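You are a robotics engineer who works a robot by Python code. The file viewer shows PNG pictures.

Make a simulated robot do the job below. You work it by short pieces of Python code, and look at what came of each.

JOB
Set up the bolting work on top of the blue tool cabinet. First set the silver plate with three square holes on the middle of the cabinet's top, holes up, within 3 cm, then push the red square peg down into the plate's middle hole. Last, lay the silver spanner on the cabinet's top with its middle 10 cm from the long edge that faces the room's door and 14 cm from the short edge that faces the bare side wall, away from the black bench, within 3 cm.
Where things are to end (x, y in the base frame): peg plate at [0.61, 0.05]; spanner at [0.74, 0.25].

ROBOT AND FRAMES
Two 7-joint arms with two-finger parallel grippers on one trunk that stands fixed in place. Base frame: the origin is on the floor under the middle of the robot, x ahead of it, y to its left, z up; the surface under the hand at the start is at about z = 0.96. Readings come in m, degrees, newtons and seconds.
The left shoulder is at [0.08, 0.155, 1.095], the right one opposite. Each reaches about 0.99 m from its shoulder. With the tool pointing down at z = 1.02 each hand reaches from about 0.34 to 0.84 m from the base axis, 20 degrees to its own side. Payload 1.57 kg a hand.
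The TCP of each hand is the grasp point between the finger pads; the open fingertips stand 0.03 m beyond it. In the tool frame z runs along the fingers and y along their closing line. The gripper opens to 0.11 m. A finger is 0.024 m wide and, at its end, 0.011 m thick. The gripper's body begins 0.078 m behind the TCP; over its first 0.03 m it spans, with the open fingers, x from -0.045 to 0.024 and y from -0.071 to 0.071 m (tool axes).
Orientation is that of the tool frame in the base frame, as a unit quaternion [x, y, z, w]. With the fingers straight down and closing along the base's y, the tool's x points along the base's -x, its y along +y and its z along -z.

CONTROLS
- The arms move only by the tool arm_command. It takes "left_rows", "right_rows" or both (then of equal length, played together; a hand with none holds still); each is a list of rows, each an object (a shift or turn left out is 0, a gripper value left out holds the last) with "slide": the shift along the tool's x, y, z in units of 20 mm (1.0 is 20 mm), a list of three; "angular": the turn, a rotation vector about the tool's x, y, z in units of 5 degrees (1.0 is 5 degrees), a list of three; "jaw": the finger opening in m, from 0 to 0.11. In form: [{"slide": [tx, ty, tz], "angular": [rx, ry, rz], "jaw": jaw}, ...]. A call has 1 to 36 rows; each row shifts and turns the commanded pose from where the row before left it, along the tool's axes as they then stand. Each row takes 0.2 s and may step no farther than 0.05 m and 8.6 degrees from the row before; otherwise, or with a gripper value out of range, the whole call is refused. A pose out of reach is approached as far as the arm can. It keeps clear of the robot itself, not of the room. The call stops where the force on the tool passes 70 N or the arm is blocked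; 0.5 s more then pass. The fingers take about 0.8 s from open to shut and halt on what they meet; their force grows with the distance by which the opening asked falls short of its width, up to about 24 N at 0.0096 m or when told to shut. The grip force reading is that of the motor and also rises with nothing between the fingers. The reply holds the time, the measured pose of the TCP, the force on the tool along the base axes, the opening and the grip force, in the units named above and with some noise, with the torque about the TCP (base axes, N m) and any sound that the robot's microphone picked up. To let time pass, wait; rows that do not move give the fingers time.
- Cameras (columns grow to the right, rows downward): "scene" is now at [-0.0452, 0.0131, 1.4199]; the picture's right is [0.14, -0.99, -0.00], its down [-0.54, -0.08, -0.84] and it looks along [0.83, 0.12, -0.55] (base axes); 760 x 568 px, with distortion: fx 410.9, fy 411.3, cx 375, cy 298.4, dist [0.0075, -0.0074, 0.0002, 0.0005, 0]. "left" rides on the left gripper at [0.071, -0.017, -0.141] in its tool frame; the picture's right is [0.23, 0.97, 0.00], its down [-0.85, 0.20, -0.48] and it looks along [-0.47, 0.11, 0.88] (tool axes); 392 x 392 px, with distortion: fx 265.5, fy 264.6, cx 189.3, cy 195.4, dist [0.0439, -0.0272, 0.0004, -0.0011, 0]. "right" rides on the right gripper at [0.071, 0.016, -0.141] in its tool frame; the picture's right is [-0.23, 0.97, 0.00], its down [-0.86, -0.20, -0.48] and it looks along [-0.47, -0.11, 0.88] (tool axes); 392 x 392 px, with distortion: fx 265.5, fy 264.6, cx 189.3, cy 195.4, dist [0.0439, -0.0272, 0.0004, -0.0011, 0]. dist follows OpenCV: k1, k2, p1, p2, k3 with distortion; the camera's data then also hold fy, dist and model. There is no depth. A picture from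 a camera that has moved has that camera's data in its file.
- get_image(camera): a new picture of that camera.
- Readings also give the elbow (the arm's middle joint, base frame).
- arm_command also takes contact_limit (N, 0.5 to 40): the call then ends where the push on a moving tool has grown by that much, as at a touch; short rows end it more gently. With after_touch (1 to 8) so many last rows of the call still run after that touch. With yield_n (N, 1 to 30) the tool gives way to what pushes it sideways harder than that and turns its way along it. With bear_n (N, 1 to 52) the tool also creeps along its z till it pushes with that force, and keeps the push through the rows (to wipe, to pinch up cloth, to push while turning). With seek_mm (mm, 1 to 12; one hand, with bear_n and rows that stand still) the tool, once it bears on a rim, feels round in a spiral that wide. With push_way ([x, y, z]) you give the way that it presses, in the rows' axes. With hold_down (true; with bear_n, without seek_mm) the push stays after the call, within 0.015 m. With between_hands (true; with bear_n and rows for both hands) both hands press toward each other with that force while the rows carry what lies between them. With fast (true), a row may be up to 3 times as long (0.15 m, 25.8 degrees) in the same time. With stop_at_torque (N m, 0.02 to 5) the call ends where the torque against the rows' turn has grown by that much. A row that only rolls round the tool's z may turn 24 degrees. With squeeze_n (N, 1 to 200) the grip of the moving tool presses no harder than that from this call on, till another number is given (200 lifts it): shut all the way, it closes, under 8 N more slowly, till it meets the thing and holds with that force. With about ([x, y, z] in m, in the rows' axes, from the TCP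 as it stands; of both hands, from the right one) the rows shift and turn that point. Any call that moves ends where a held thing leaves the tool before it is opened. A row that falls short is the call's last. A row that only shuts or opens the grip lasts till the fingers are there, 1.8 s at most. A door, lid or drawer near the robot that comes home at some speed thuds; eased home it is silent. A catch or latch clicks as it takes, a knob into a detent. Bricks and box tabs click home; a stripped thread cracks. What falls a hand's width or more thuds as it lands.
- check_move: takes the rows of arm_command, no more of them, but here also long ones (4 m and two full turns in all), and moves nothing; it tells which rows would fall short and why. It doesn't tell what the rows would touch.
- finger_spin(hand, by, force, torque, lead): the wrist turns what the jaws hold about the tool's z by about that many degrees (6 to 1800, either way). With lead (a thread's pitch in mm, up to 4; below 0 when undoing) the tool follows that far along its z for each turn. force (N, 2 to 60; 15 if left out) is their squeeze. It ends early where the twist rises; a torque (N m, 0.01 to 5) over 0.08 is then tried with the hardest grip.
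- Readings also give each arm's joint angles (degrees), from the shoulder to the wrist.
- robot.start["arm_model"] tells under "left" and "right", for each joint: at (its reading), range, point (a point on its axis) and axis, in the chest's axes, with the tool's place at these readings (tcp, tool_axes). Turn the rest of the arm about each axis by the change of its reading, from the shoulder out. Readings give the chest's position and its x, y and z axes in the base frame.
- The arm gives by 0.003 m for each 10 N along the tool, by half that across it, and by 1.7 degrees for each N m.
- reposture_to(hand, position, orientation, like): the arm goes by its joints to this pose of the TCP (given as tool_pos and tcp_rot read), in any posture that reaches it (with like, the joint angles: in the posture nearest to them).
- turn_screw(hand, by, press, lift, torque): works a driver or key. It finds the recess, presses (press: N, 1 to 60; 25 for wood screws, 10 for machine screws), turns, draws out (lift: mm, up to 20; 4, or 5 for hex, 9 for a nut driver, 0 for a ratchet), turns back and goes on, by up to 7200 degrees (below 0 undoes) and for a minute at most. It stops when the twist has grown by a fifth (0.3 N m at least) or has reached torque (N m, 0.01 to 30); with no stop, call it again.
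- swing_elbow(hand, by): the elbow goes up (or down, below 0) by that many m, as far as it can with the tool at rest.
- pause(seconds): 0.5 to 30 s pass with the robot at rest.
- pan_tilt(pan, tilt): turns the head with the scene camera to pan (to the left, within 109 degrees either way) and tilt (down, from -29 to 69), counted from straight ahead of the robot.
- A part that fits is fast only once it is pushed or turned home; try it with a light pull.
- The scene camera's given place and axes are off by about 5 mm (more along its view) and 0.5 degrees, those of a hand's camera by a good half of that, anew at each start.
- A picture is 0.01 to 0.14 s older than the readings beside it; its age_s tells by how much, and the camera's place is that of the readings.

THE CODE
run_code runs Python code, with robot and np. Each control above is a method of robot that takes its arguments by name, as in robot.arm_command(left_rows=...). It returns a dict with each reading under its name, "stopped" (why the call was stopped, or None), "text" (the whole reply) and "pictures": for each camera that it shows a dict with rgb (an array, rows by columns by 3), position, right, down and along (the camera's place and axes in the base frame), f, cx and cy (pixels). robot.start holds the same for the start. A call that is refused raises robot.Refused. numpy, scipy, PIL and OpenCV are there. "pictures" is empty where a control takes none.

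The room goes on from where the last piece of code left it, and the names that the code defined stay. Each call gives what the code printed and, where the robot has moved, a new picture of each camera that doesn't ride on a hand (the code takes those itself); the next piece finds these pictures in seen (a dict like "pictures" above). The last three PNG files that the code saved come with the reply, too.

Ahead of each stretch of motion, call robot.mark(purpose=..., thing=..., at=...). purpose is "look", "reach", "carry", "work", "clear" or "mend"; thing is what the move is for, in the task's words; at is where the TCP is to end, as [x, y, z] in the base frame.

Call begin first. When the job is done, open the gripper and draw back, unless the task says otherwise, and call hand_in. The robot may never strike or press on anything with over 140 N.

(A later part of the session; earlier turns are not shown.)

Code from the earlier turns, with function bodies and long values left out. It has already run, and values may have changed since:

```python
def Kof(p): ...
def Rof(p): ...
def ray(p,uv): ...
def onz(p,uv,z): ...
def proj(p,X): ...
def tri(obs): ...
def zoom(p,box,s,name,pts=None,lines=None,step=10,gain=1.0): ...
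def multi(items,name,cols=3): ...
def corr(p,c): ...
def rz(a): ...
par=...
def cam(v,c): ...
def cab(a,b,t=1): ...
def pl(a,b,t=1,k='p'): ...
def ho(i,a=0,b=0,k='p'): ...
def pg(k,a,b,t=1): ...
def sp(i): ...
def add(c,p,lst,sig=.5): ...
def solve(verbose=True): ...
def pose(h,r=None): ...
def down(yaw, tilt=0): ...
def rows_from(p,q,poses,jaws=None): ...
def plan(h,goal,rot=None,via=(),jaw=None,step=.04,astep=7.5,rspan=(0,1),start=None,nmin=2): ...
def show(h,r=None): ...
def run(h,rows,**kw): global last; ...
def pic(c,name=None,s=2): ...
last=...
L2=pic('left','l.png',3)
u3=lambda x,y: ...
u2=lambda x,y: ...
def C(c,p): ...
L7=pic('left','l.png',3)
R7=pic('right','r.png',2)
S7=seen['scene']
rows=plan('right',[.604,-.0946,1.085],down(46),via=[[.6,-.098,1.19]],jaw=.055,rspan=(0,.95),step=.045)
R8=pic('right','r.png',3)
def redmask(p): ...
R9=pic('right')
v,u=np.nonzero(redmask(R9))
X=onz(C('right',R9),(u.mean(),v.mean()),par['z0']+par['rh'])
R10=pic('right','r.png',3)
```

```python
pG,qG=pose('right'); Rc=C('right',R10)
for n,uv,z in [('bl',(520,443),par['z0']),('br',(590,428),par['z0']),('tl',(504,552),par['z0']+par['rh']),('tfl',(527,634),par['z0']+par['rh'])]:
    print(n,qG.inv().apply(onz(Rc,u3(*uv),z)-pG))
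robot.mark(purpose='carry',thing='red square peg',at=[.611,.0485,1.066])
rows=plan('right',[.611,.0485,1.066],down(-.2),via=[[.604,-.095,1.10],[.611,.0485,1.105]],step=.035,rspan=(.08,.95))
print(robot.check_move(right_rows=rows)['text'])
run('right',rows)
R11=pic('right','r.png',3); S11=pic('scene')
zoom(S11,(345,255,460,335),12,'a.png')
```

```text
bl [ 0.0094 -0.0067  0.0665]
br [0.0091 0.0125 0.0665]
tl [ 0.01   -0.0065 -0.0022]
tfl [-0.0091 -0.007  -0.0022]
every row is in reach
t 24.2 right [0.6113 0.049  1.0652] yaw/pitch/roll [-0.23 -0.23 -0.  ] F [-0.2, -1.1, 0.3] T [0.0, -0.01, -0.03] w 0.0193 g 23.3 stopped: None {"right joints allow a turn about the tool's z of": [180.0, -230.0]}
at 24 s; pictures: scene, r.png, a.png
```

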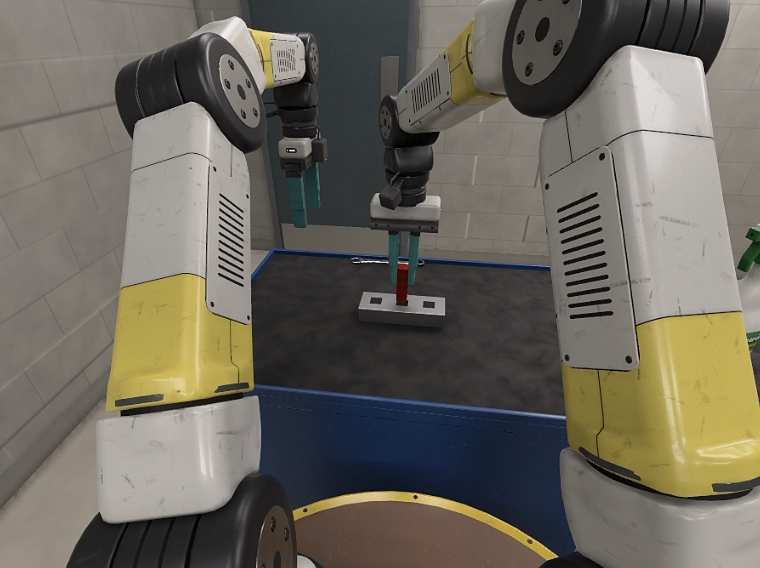

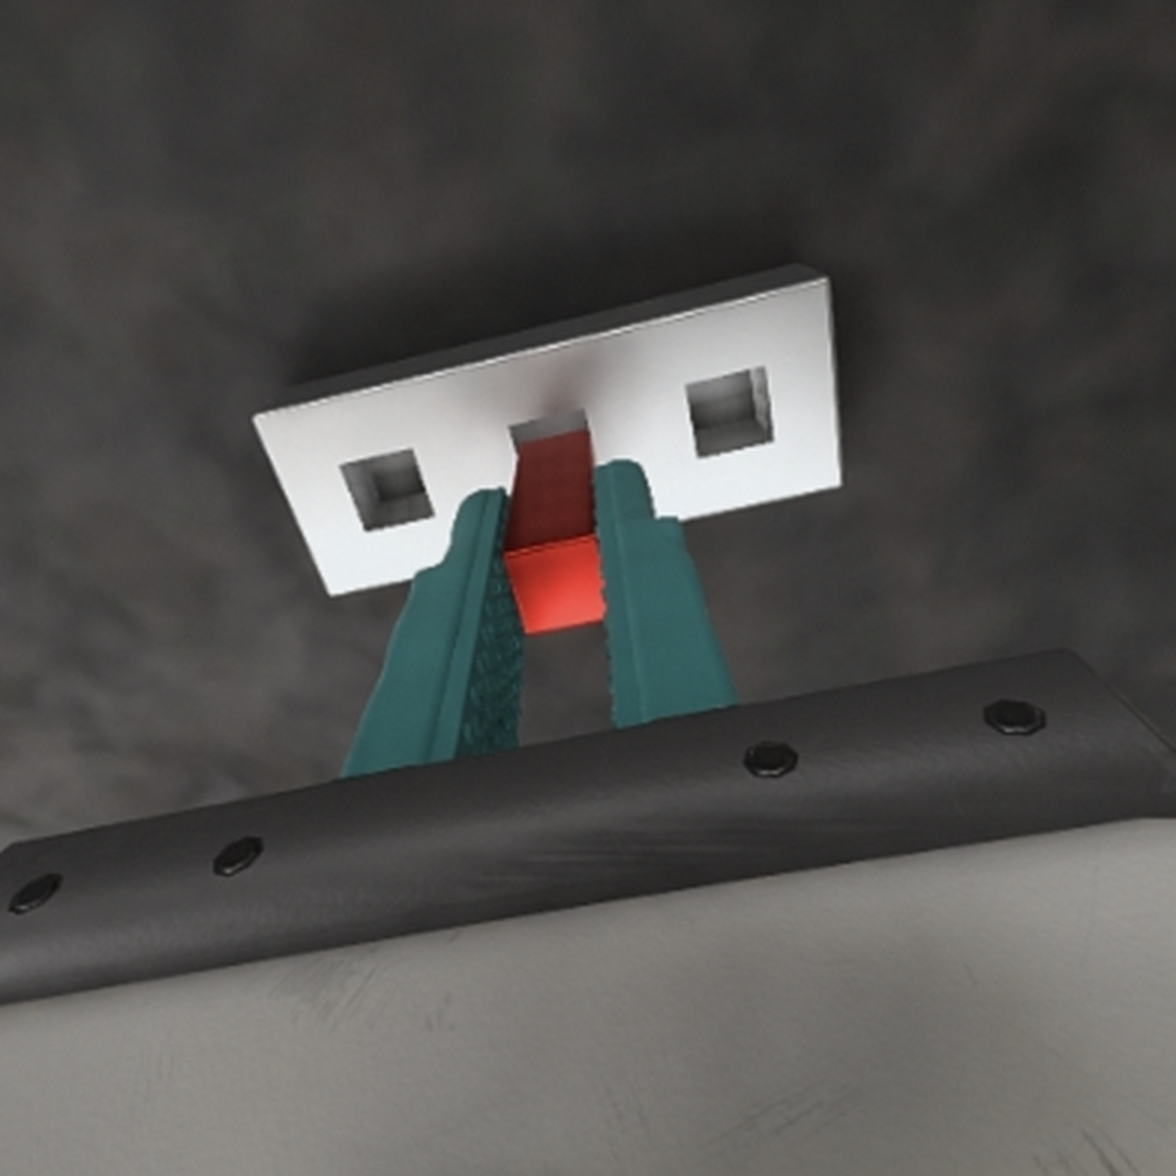

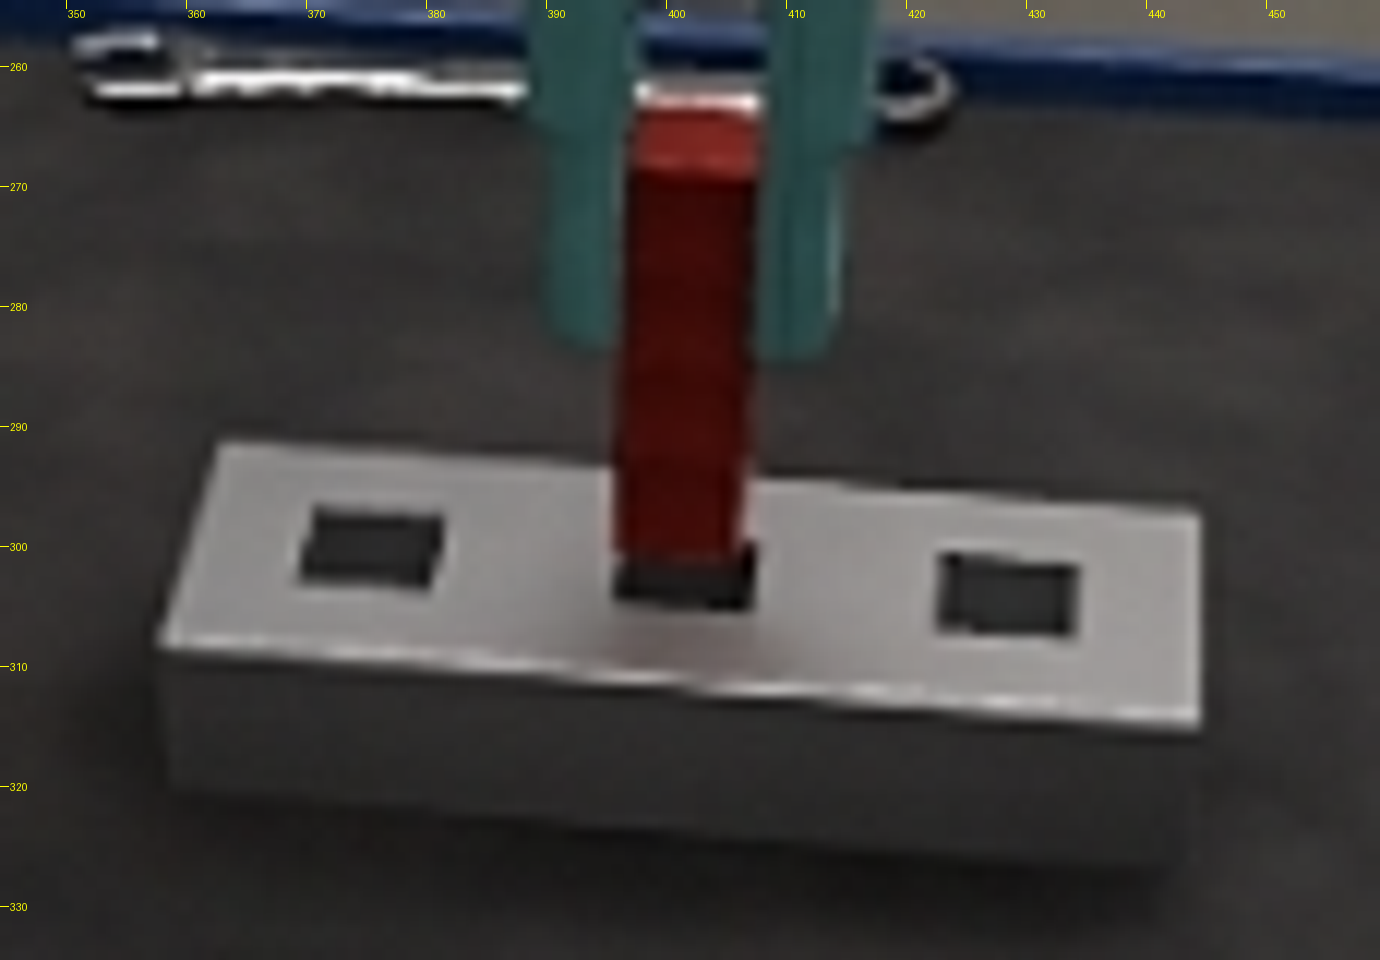

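```python
Rc=C('right',R11); p,q=pose('right'); zt=par['z0']+.0295; zb=par['z0']+p[2]-pG[2]
h=[onz(Rc,u3(*uv),zt) for uv in [(508,425),(584,408)]]
hl=[onz(Rc,u3(*uv),zt) for uv in [(339,464),(413,449),(435,517),(365,532)]]
hr=[onz(Rc,u3(*uv),zt) for uv in [(685,383),(765,366),(774,441),(697,457)]]
b=[onz(Rc,u3(*uv),zb) for uv in [(520,443),(590,428)]]
print(h,b,np.mean(hl,0),np.mean(hr,0),zb-zt,sep='\n')
print(np.array(hl),np.array(hr))
zoom(R11,(160,125,210,165),24,'a.png',step=5)
```

```text
[array([0.5947, 0.0364, 0.9911]), array([0.595 , 0.0579, 0.9911])]
[array([0.5981, 0.0393, 0.9987]), array([0.5985, 0.0586, 0.9987])]
[ 0.6057 -0.0024  0.9911]
[0.6057 0.0967 0.9911]
0.00759999999999994
[[ 0.5946 -0.013   0.9911]
 [ 0.5952  0.0087  0.9911]
 [ 0.6165  0.0082  0.9911]
 [ 0.6163 -0.0134  0.9911]] [[0.5947 0.086  0.9911]
 [0.5953 0.1075 0.9911]
 [0.6167 0.1076 0.9911]
 [0.6162 0.0859 0.9911]]
at 24 s; pictures: a.png
```

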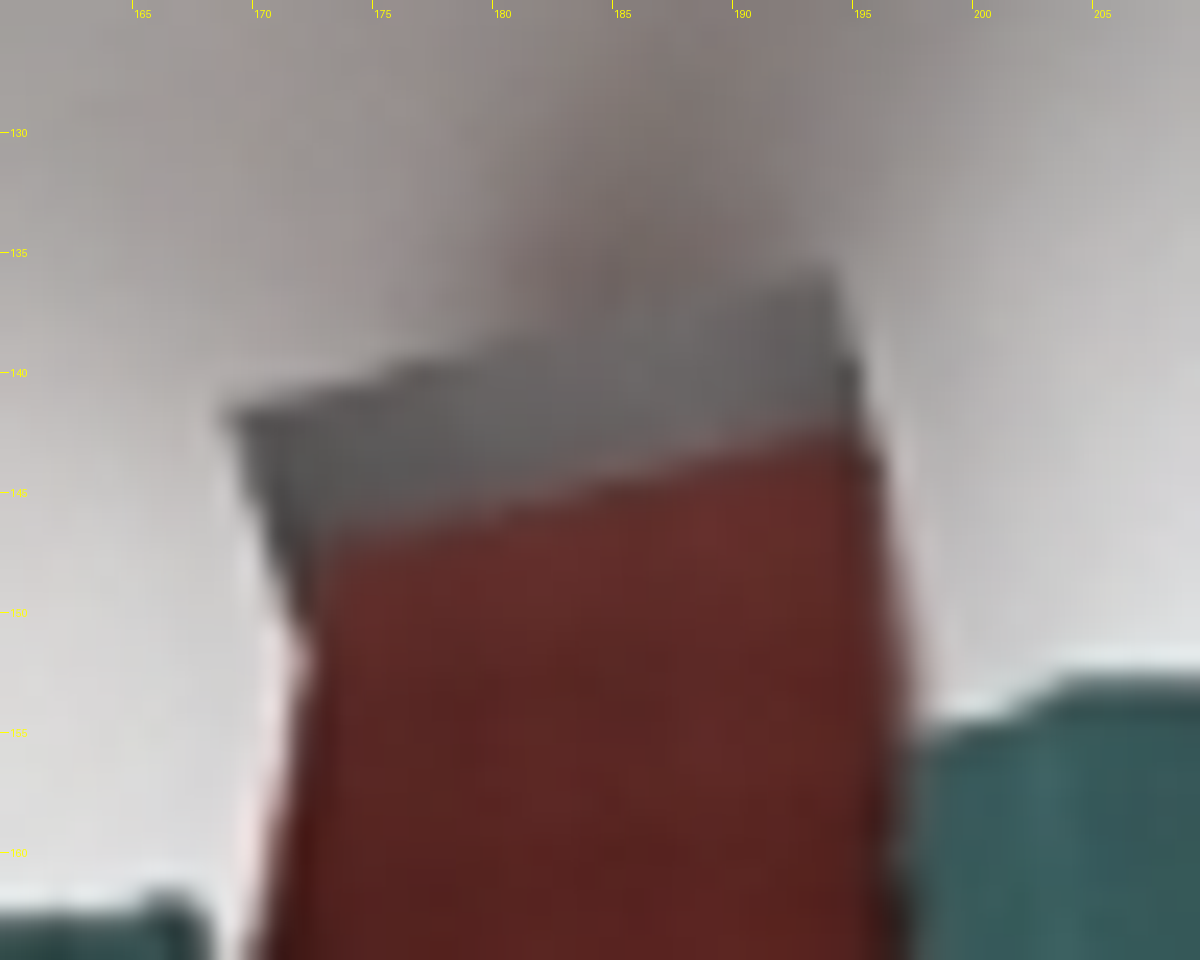

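```python
def rel(h,d,n=1,rv=(0,0,0),**k):
    q=pose(h)[1]
    return [dict(slide=(q.inv().apply(d)/.02/n).tolist(),angular=(q.inv().apply(rv)/5/n).tolist(),**k) for _ in range(n)]
robot.mark(purpose='work',thing='red square peg',at=[.609,.0474,1.034])
run('right',rel('right',[-.002,-.0016,-.004],2))
R12=pic('right'); S12=pic('scene')
zoom(R12,(160,125,210,165),24,'a.png',step=5); zoom(S12,(380,280,425,320),24,'b.png',step=5)
print(R11['position'],R12['position'])
```

```text
t 25.0 right [0.6092 0.0474 1.0627] yaw/pitch/roll [-0.11 -0.23 -0.  ] F [0.2, -0.1, 0.0] T [0.05, 0.01, -0.02] w 0.0193 g 24.0 stopped: None {"right joints allow a turn about the tool's z of": [180.0, -230.0]}
[0.5377 0.0657 1.2052] [0.5354 0.0649 1.204 ]
at 25 s; pictures: scene, a.png, b.png
```

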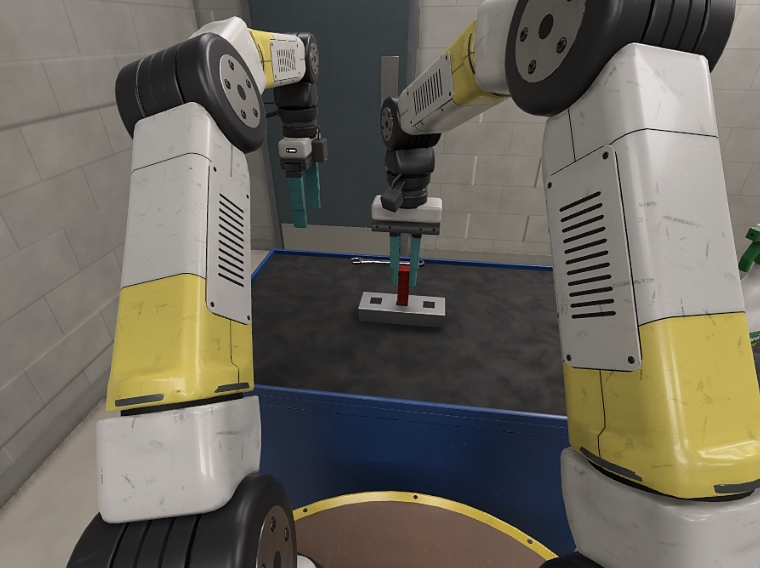

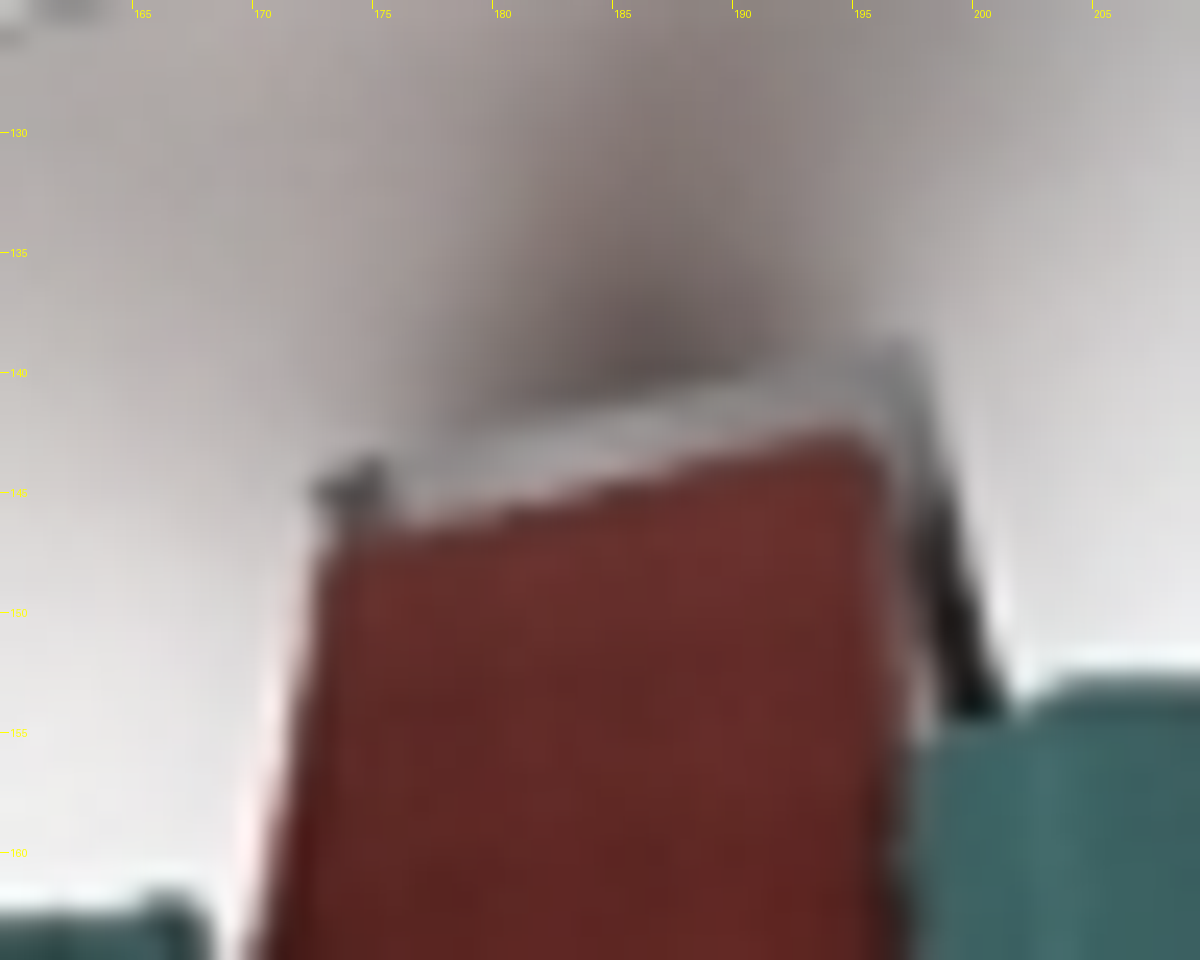

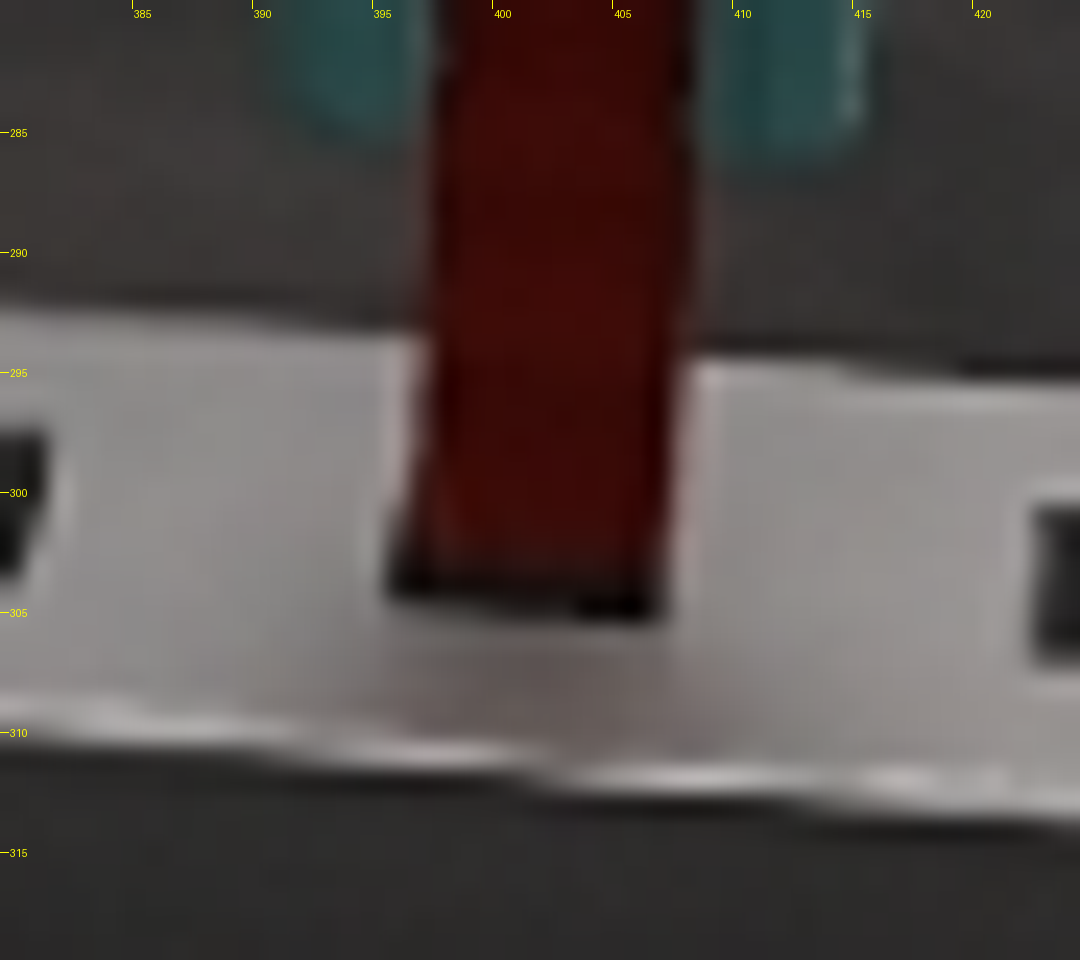

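```python
rows=rel('right',[-.0002,.0007,-.002],1)+rel('right',[0,0,-.033],8)
run('right',rows,contact_limit=7)
R13=pic('right','r.png',3); S13=pic('scene')
zoom(S13,(345,255,460,335),12,'a.png')
```

```text
t 27.4 right [0.6088 0.0486 1.0349] yaw/pitch/roll [-0.11 -0.23 -0.  ] F [1.4, -0.5, 0.1] T [0.0, 0.0, -0.03] w 0.0193 g 24.7 stopped: stopped in row 9 (right hand): the force on the tool changed by as much as was asked; the commanded pose now lies on the row's line, as far along as the tool got {"right joints allow a turn about the tool's z of": [180.0, -230.0], 'stopped in row 9 (right hand)': "the force on the tool changed by as much as was asked; the commanded pose now lies on the row's line, as far along as the tool got"}
at 27 s; pictures: scene, r.png, a.png
```

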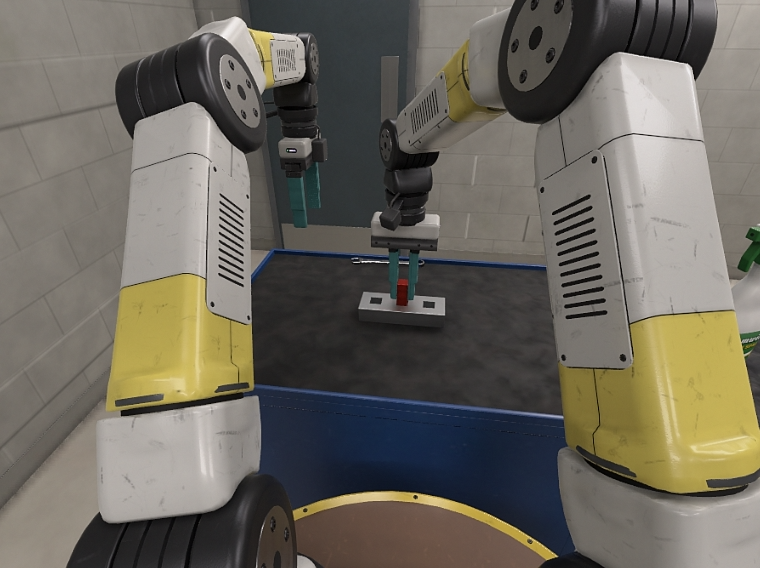

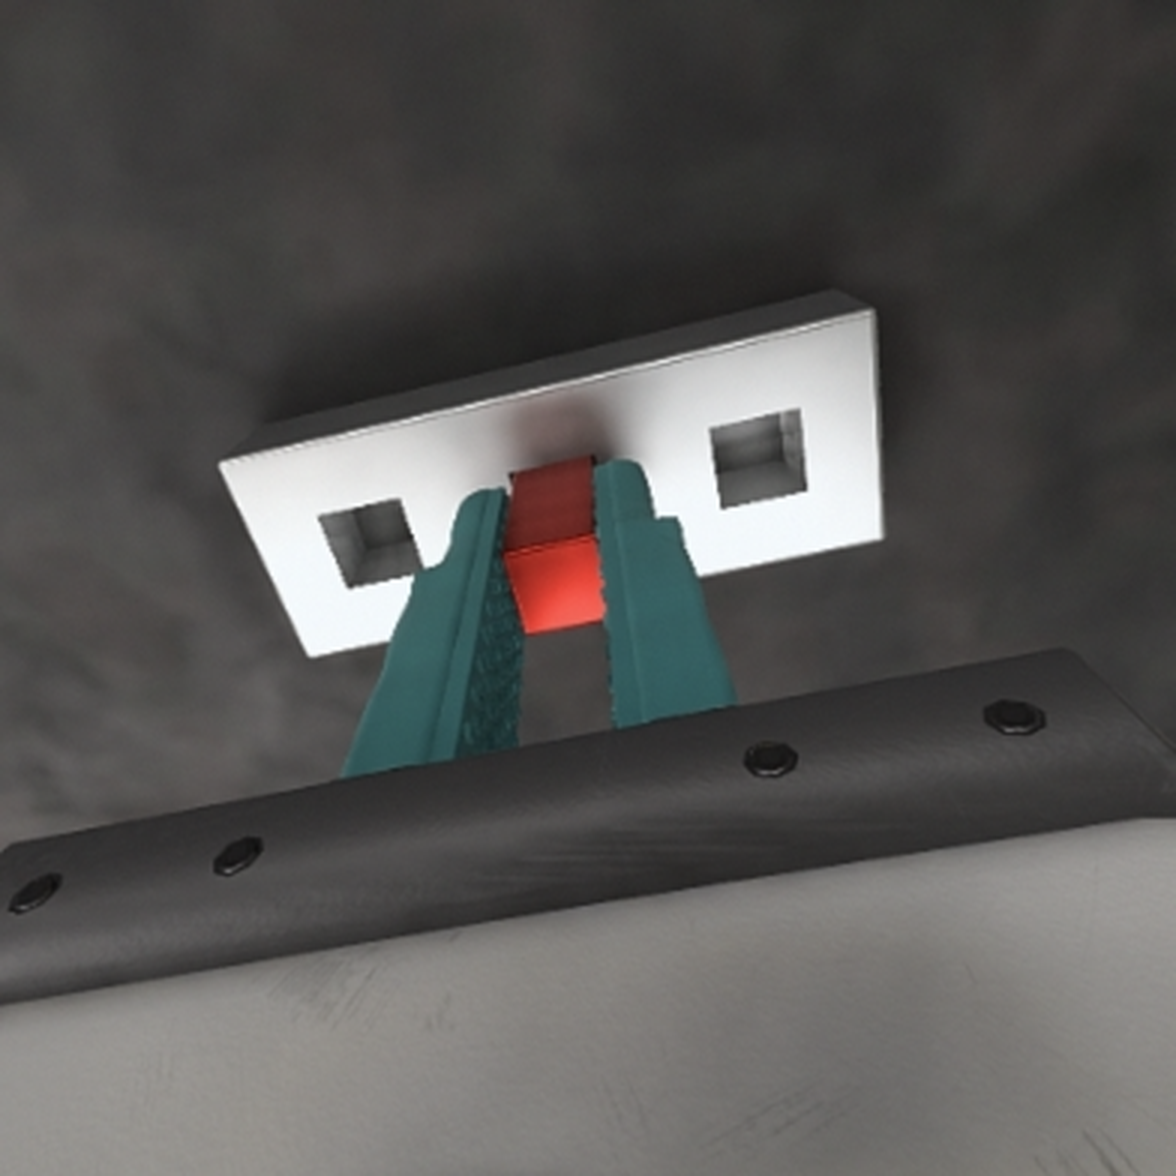

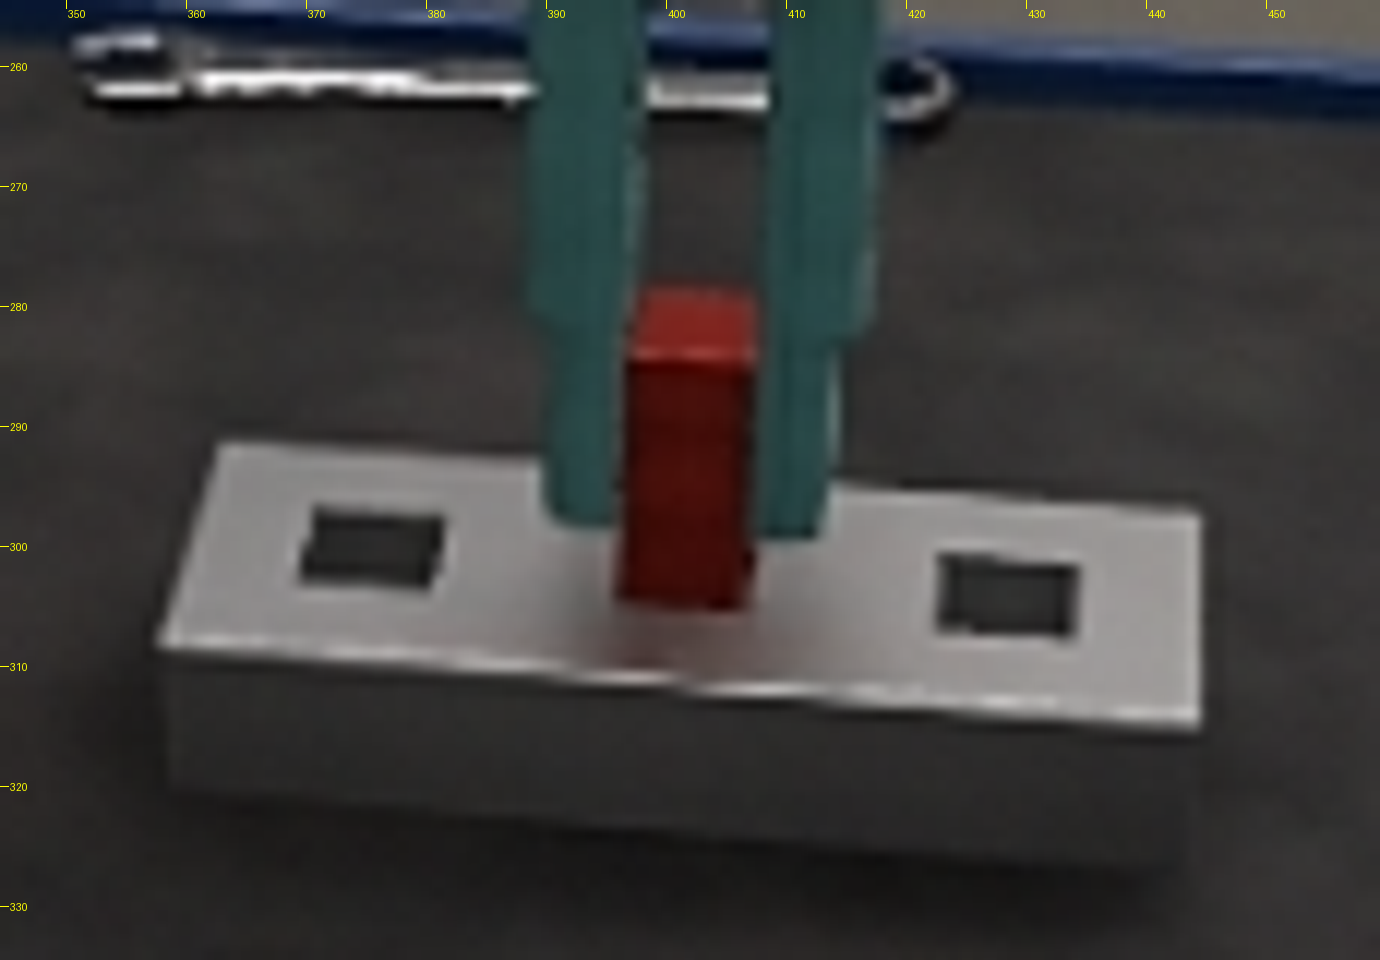

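```python
Rc=C('right',R13)
for top,bot in [((807,490),(785,443)),((349,590),(367,549))]:
    T=onz(Rc,u3(*top),zt); ds=np.linspace(0,.04,81)
    e=[np.linalg.norm(proj(Rc,T-[0,0,d])[0]-u3(*bot)) for d in ds]; print('depth',ds[np.argmin(e)],min(e))
run('right',[{}]*5,bear_n=16)
print(last['text'])
R14=pic('right','r.png',3)
```

```text
depth 0.0315 3.2768919969931494
depth 0.024 0.6089706370391116
t 28.6 right [0.6087 0.0488 1.0347] yaw/pitch/roll [-0.11 -0.34 -0.11] F [-1.1, -1.3, 14.7] T [-0.12, 0.09, -0.03] w 0.0193 g 24.1 stopped: None {'left_mean force': [0.15, -0.11, 0.14], 'right_mean force': [-1.75, -1.06, 13.53], "right joints allow a turn about the tool's z of": [180.0, -230.0]}
clock: 28.6
left_tool_pos: [0.7164, 0.2503, 1.1387]
left_tcp_rot: [0.705, 0.709, 0.001, 0.002]
left_force: [-0.9, 0.0, -0.1]
left_mean force: [0.15, -0.11, 0.14]
left_ft_torque: [0.01, 0.0, 0.03]
left_gripper_width: 0.0899
left_grip_force: 0.1
left_joint angles: [9.4, 40.8, 11.3, 51.5, -16.5, 87.8, -90.0]
left_elbow: [0.3629, 0.2359, 1.3593]
right_tool_pos: [0.6087, 0.0488, 1.0347]
right_tcp_rot: [0.001, 1.0, -0.001, 0.003]
right_force: [-1.1, -1.3, 14.7]
right_mean force: [-1.75, -1.06, 13.53]
right_ft_torque: [-0.12, 0.09, -0.03]
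right_gripper_width: 0.0193
right_grip_force: 24.1
right_joint angles: [-25.2, 34.8, -2.2, 86.9, -8.3, 61.7, 27.6]
right_elbow: [0.3141, -0.0938, 1.4109]
right joints allow a turn about the tool's z of: [180.0, -230.0]
chest position: [0.0832, 0.0004, 1.0947]
chest axes: [[1.0, 0.0, -0.0031], [0.0, 1.0, -0.0006], [0.0031, 0.0006, 1.0]]
head pan, tilt: [8.0, 33.1]
at 29 s; pictures: scene, r.png
```

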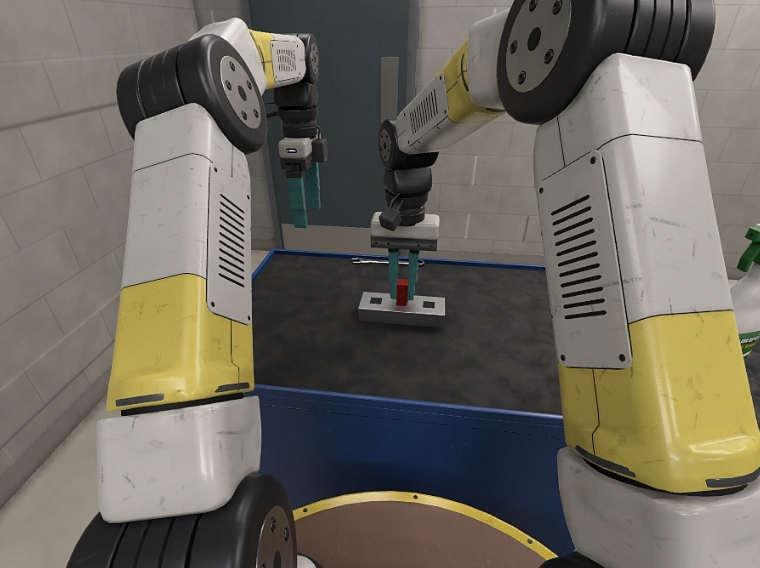

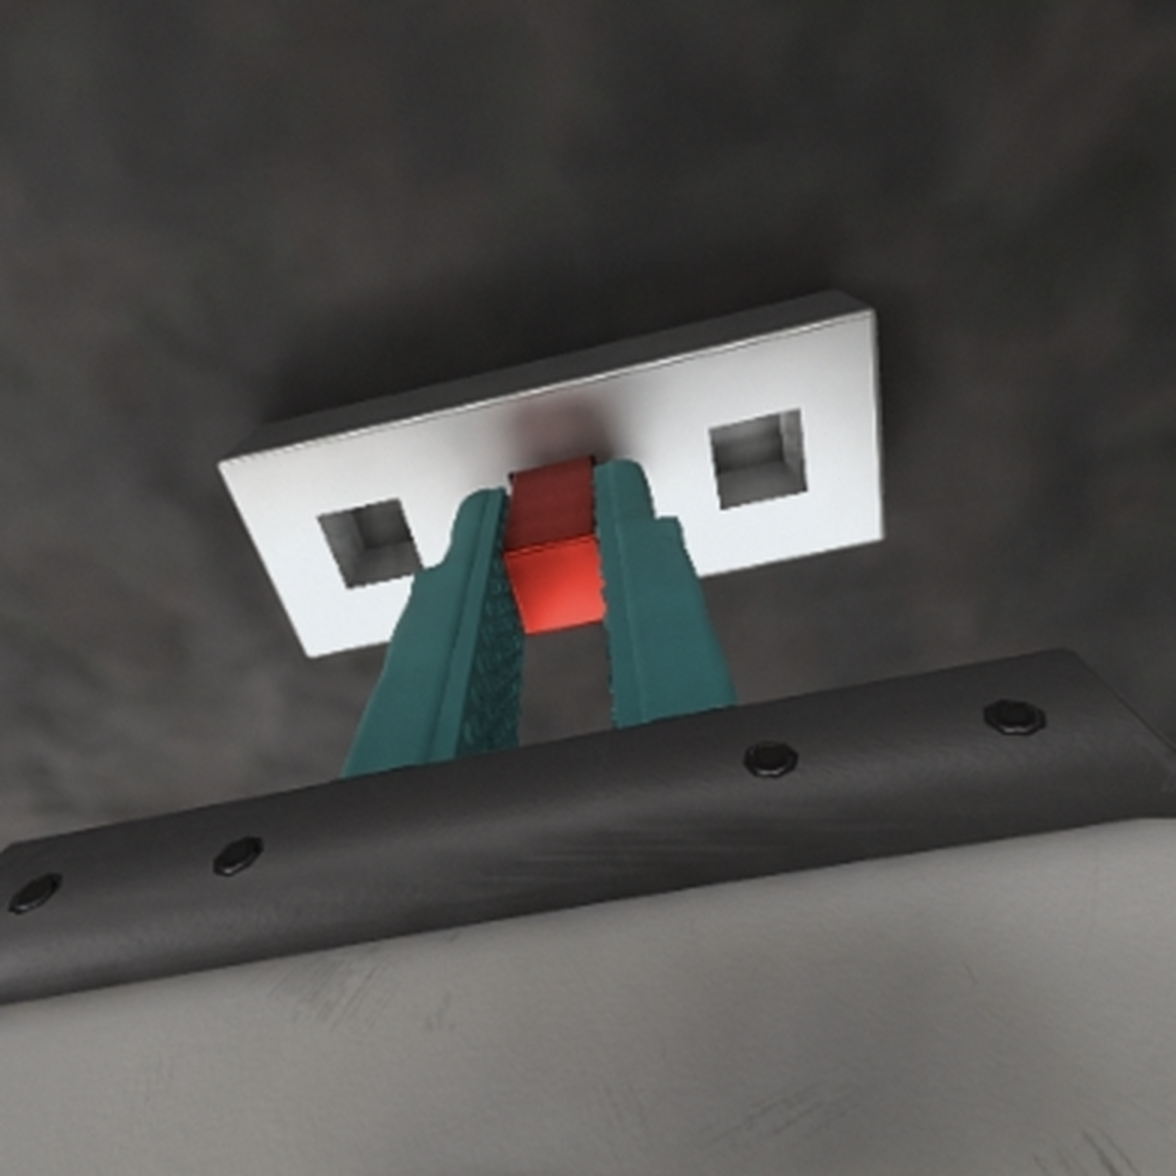

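```python
multi([(R14,123,181,24,1.6),(R14,252,152,24,1.6),(R14,184,160,24,1.6)],'a.png')
Rc=C('right',R14)
for top in [(807,490),(347,590)]:
    T=onz(Rc,u3(*top),zt); print([ (d,proj(Rc,T-[0,0,d])[0].round(1)) for d in (.02,.024,.028)])
```

```text
[(0.02, array([261.9, 153.6])), (0.024, array([260.7, 152. ])), (0.028, array([259.5, 150.4]))]
[(0.02, array([120.8, 184.9])), (0.024, array([121.8, 182.9])), (0.028, array([122.8, 180.9]))]
at 29 s; pictures: a.png
```

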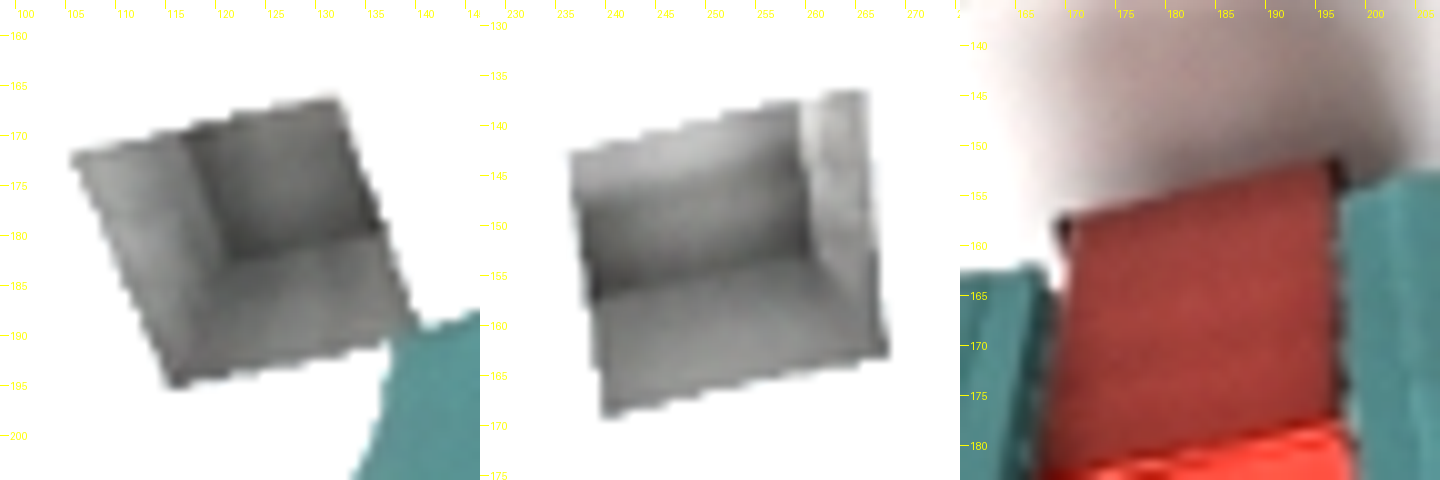

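```python
robot.mark(purpose='clear',thing='red square peg',at=[.61,-.14,1.22])
rows=[{'jaw':.05}]+plan('right',[.61,-.14,1.22],down(0),via=[[.609,.049,1.10],[.609,.049,1.16]],step=.045)
print(robot.check_move(right_rows=rows)['text'])
run('right',rows)
R15=pic('right','r.png',3); S15=pic('scene'); L15=pic('left')
zoom(S15,(340,245,460,335),12,'a.png'); zoom(L15,(210,165,300,255),12,'b.png')
```

```text
every row is in reach
t 31.6 right [ 0.6114 -0.1419  1.212 ] yaw/pitch/roll [-0.23  0.11  0.23] F [0.3, 0.1, 0.0] T [0.0, -0.05, 0.01] w 0.0501 g 0.0 stopped: None {"right joints allow a turn about the tool's z of": [210.0, -190.0]}
at 32 s; pictures: scene, r.png, a.png, b.png
```

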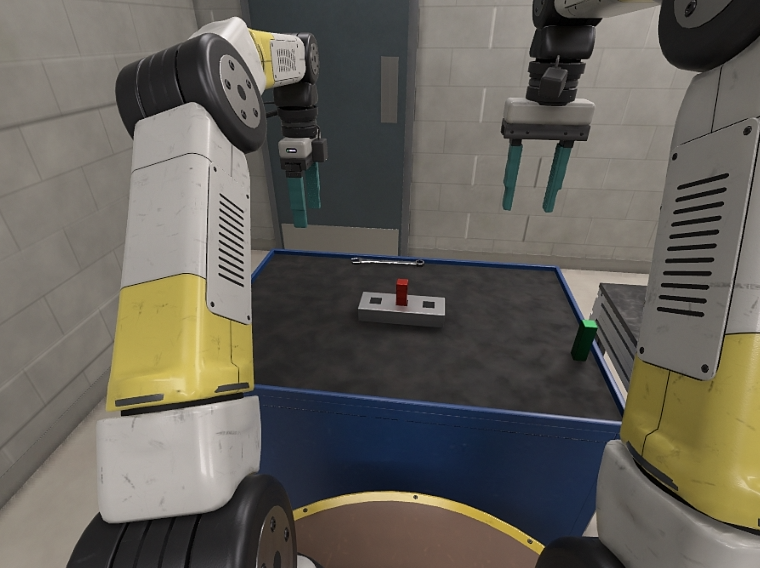

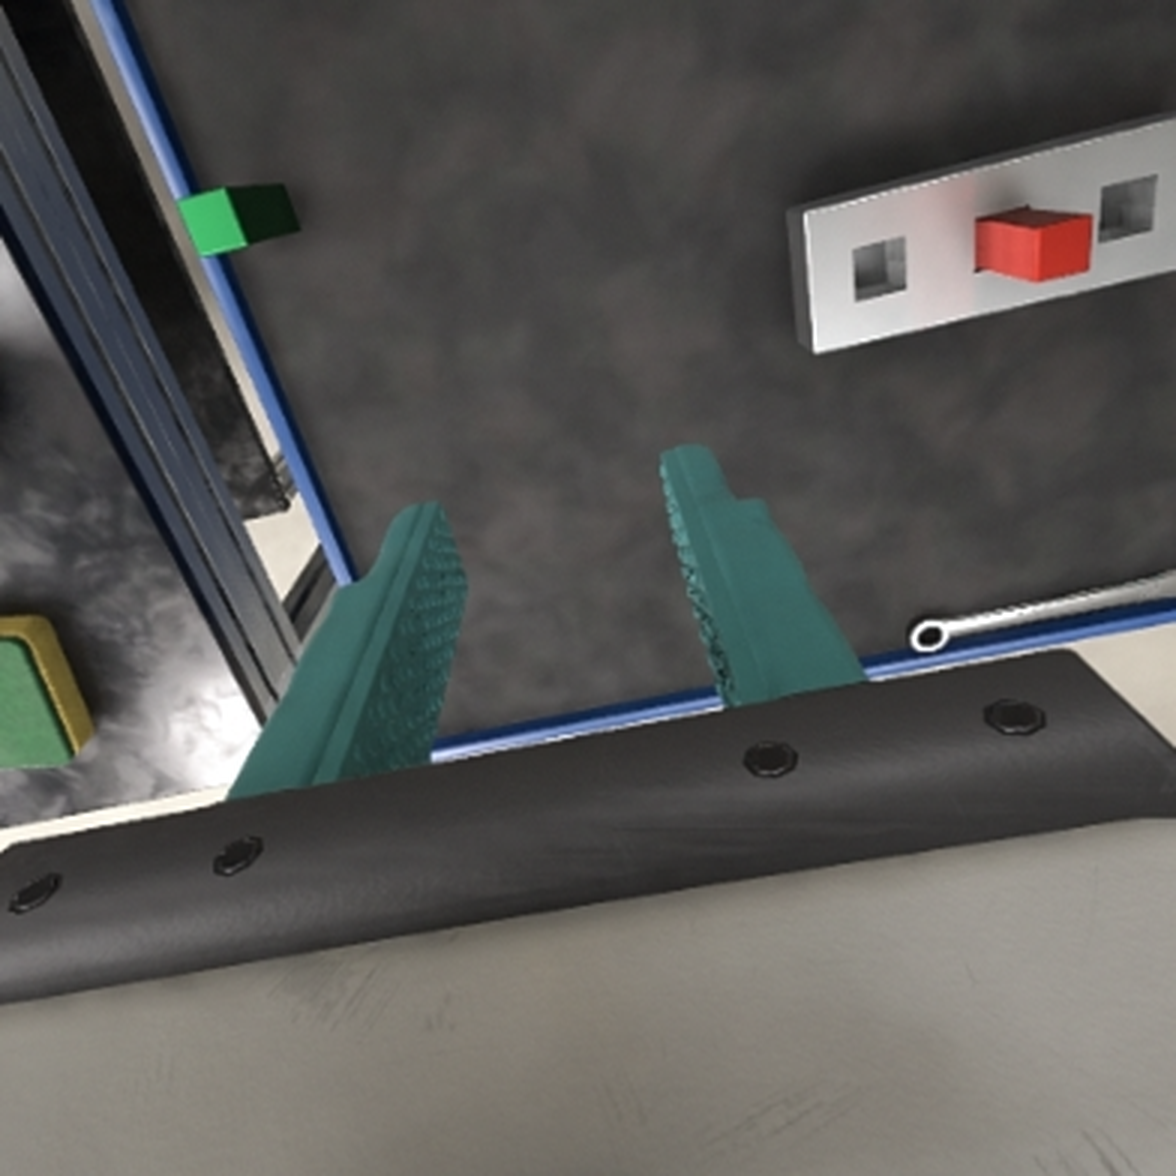

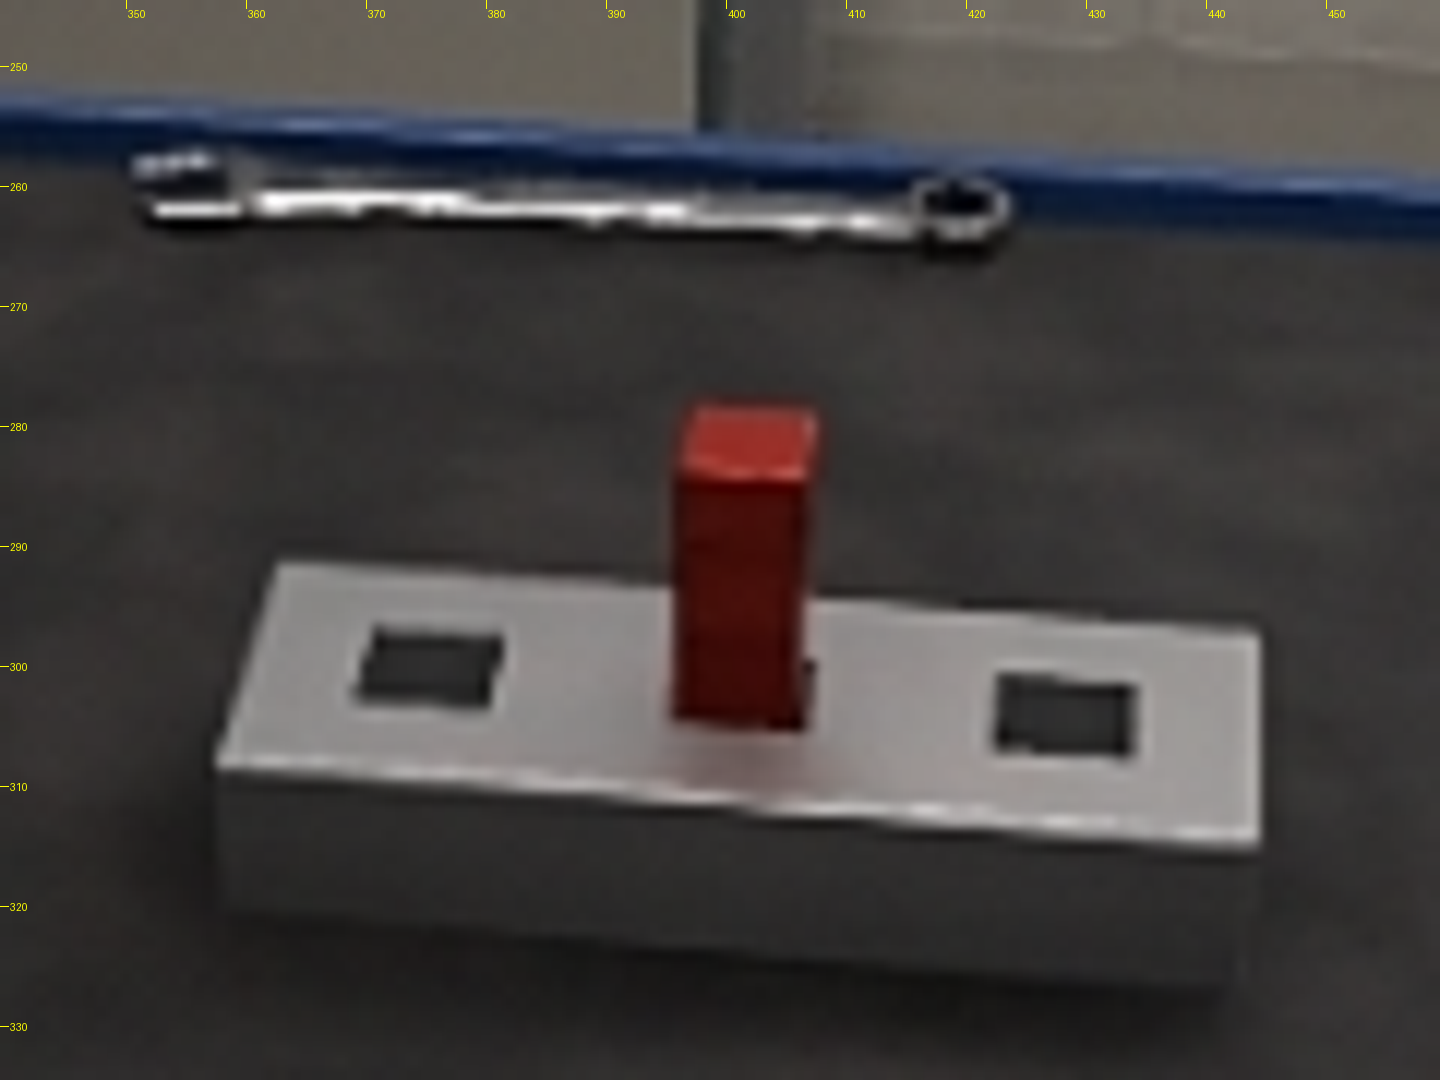

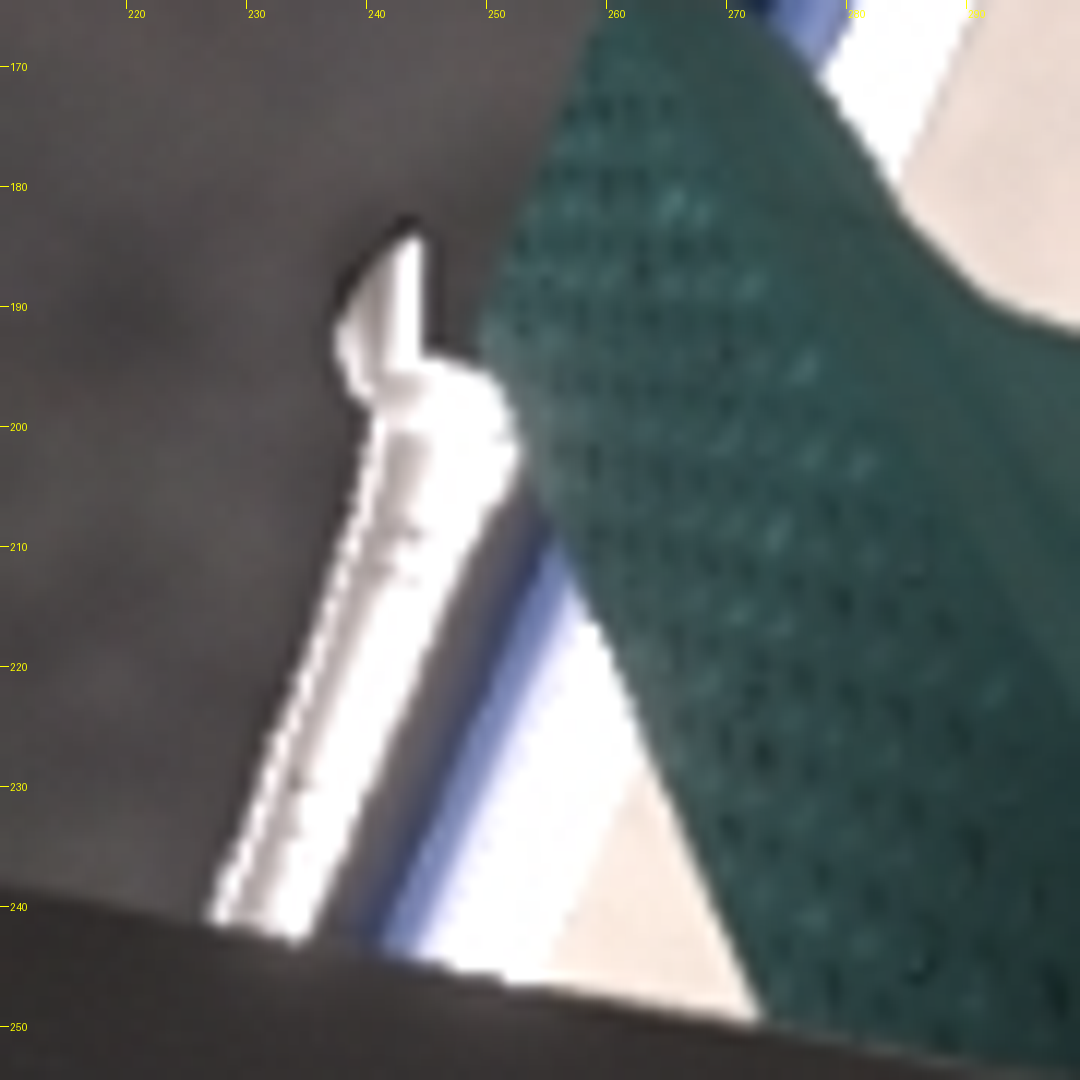

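```python
z0=par['z0']; Lc=C('left',L15); Rc=C('right',R15)
for n,uv,z in [('near edge',(235,217),.003),('far edge',(245.3,218),.004),('near edge',(226.7,240),.003),('far edge',(235.3,242),.004),('rim base',(249.5,218),0),('rim base',(239,242),0),('prong tip',(244,184),.006),('prong root',(244.6,194),.006),('prong out',(237.3,192),.005)]:
    print(n,onz(Lc,uv,z0+z))
zoom(R15,(290,180,392,235),13,'a.png',step=5)
zoom(L2,(335,135,392,270),8,'b.png')
zoom(L15,(290,0,360,80),12,'c.png')
```

```text
near edge [0.8111 0.1298 0.9646]
far edge [0.8254 0.1321 0.9656]
near edge [0.8118 0.0879 0.9646]
far edge [0.825  0.088  0.9656]
rim base [0.8329 0.1311 0.9616]
rim base [0.8321 0.0863 0.9616]
prong tip [0.8054 0.1835 0.9676]
prong root [0.811  0.1696 0.9676]
prong out [0.801  0.1698 0.9666]
at 32 s; pictures: a.png, b.png, c.png
```

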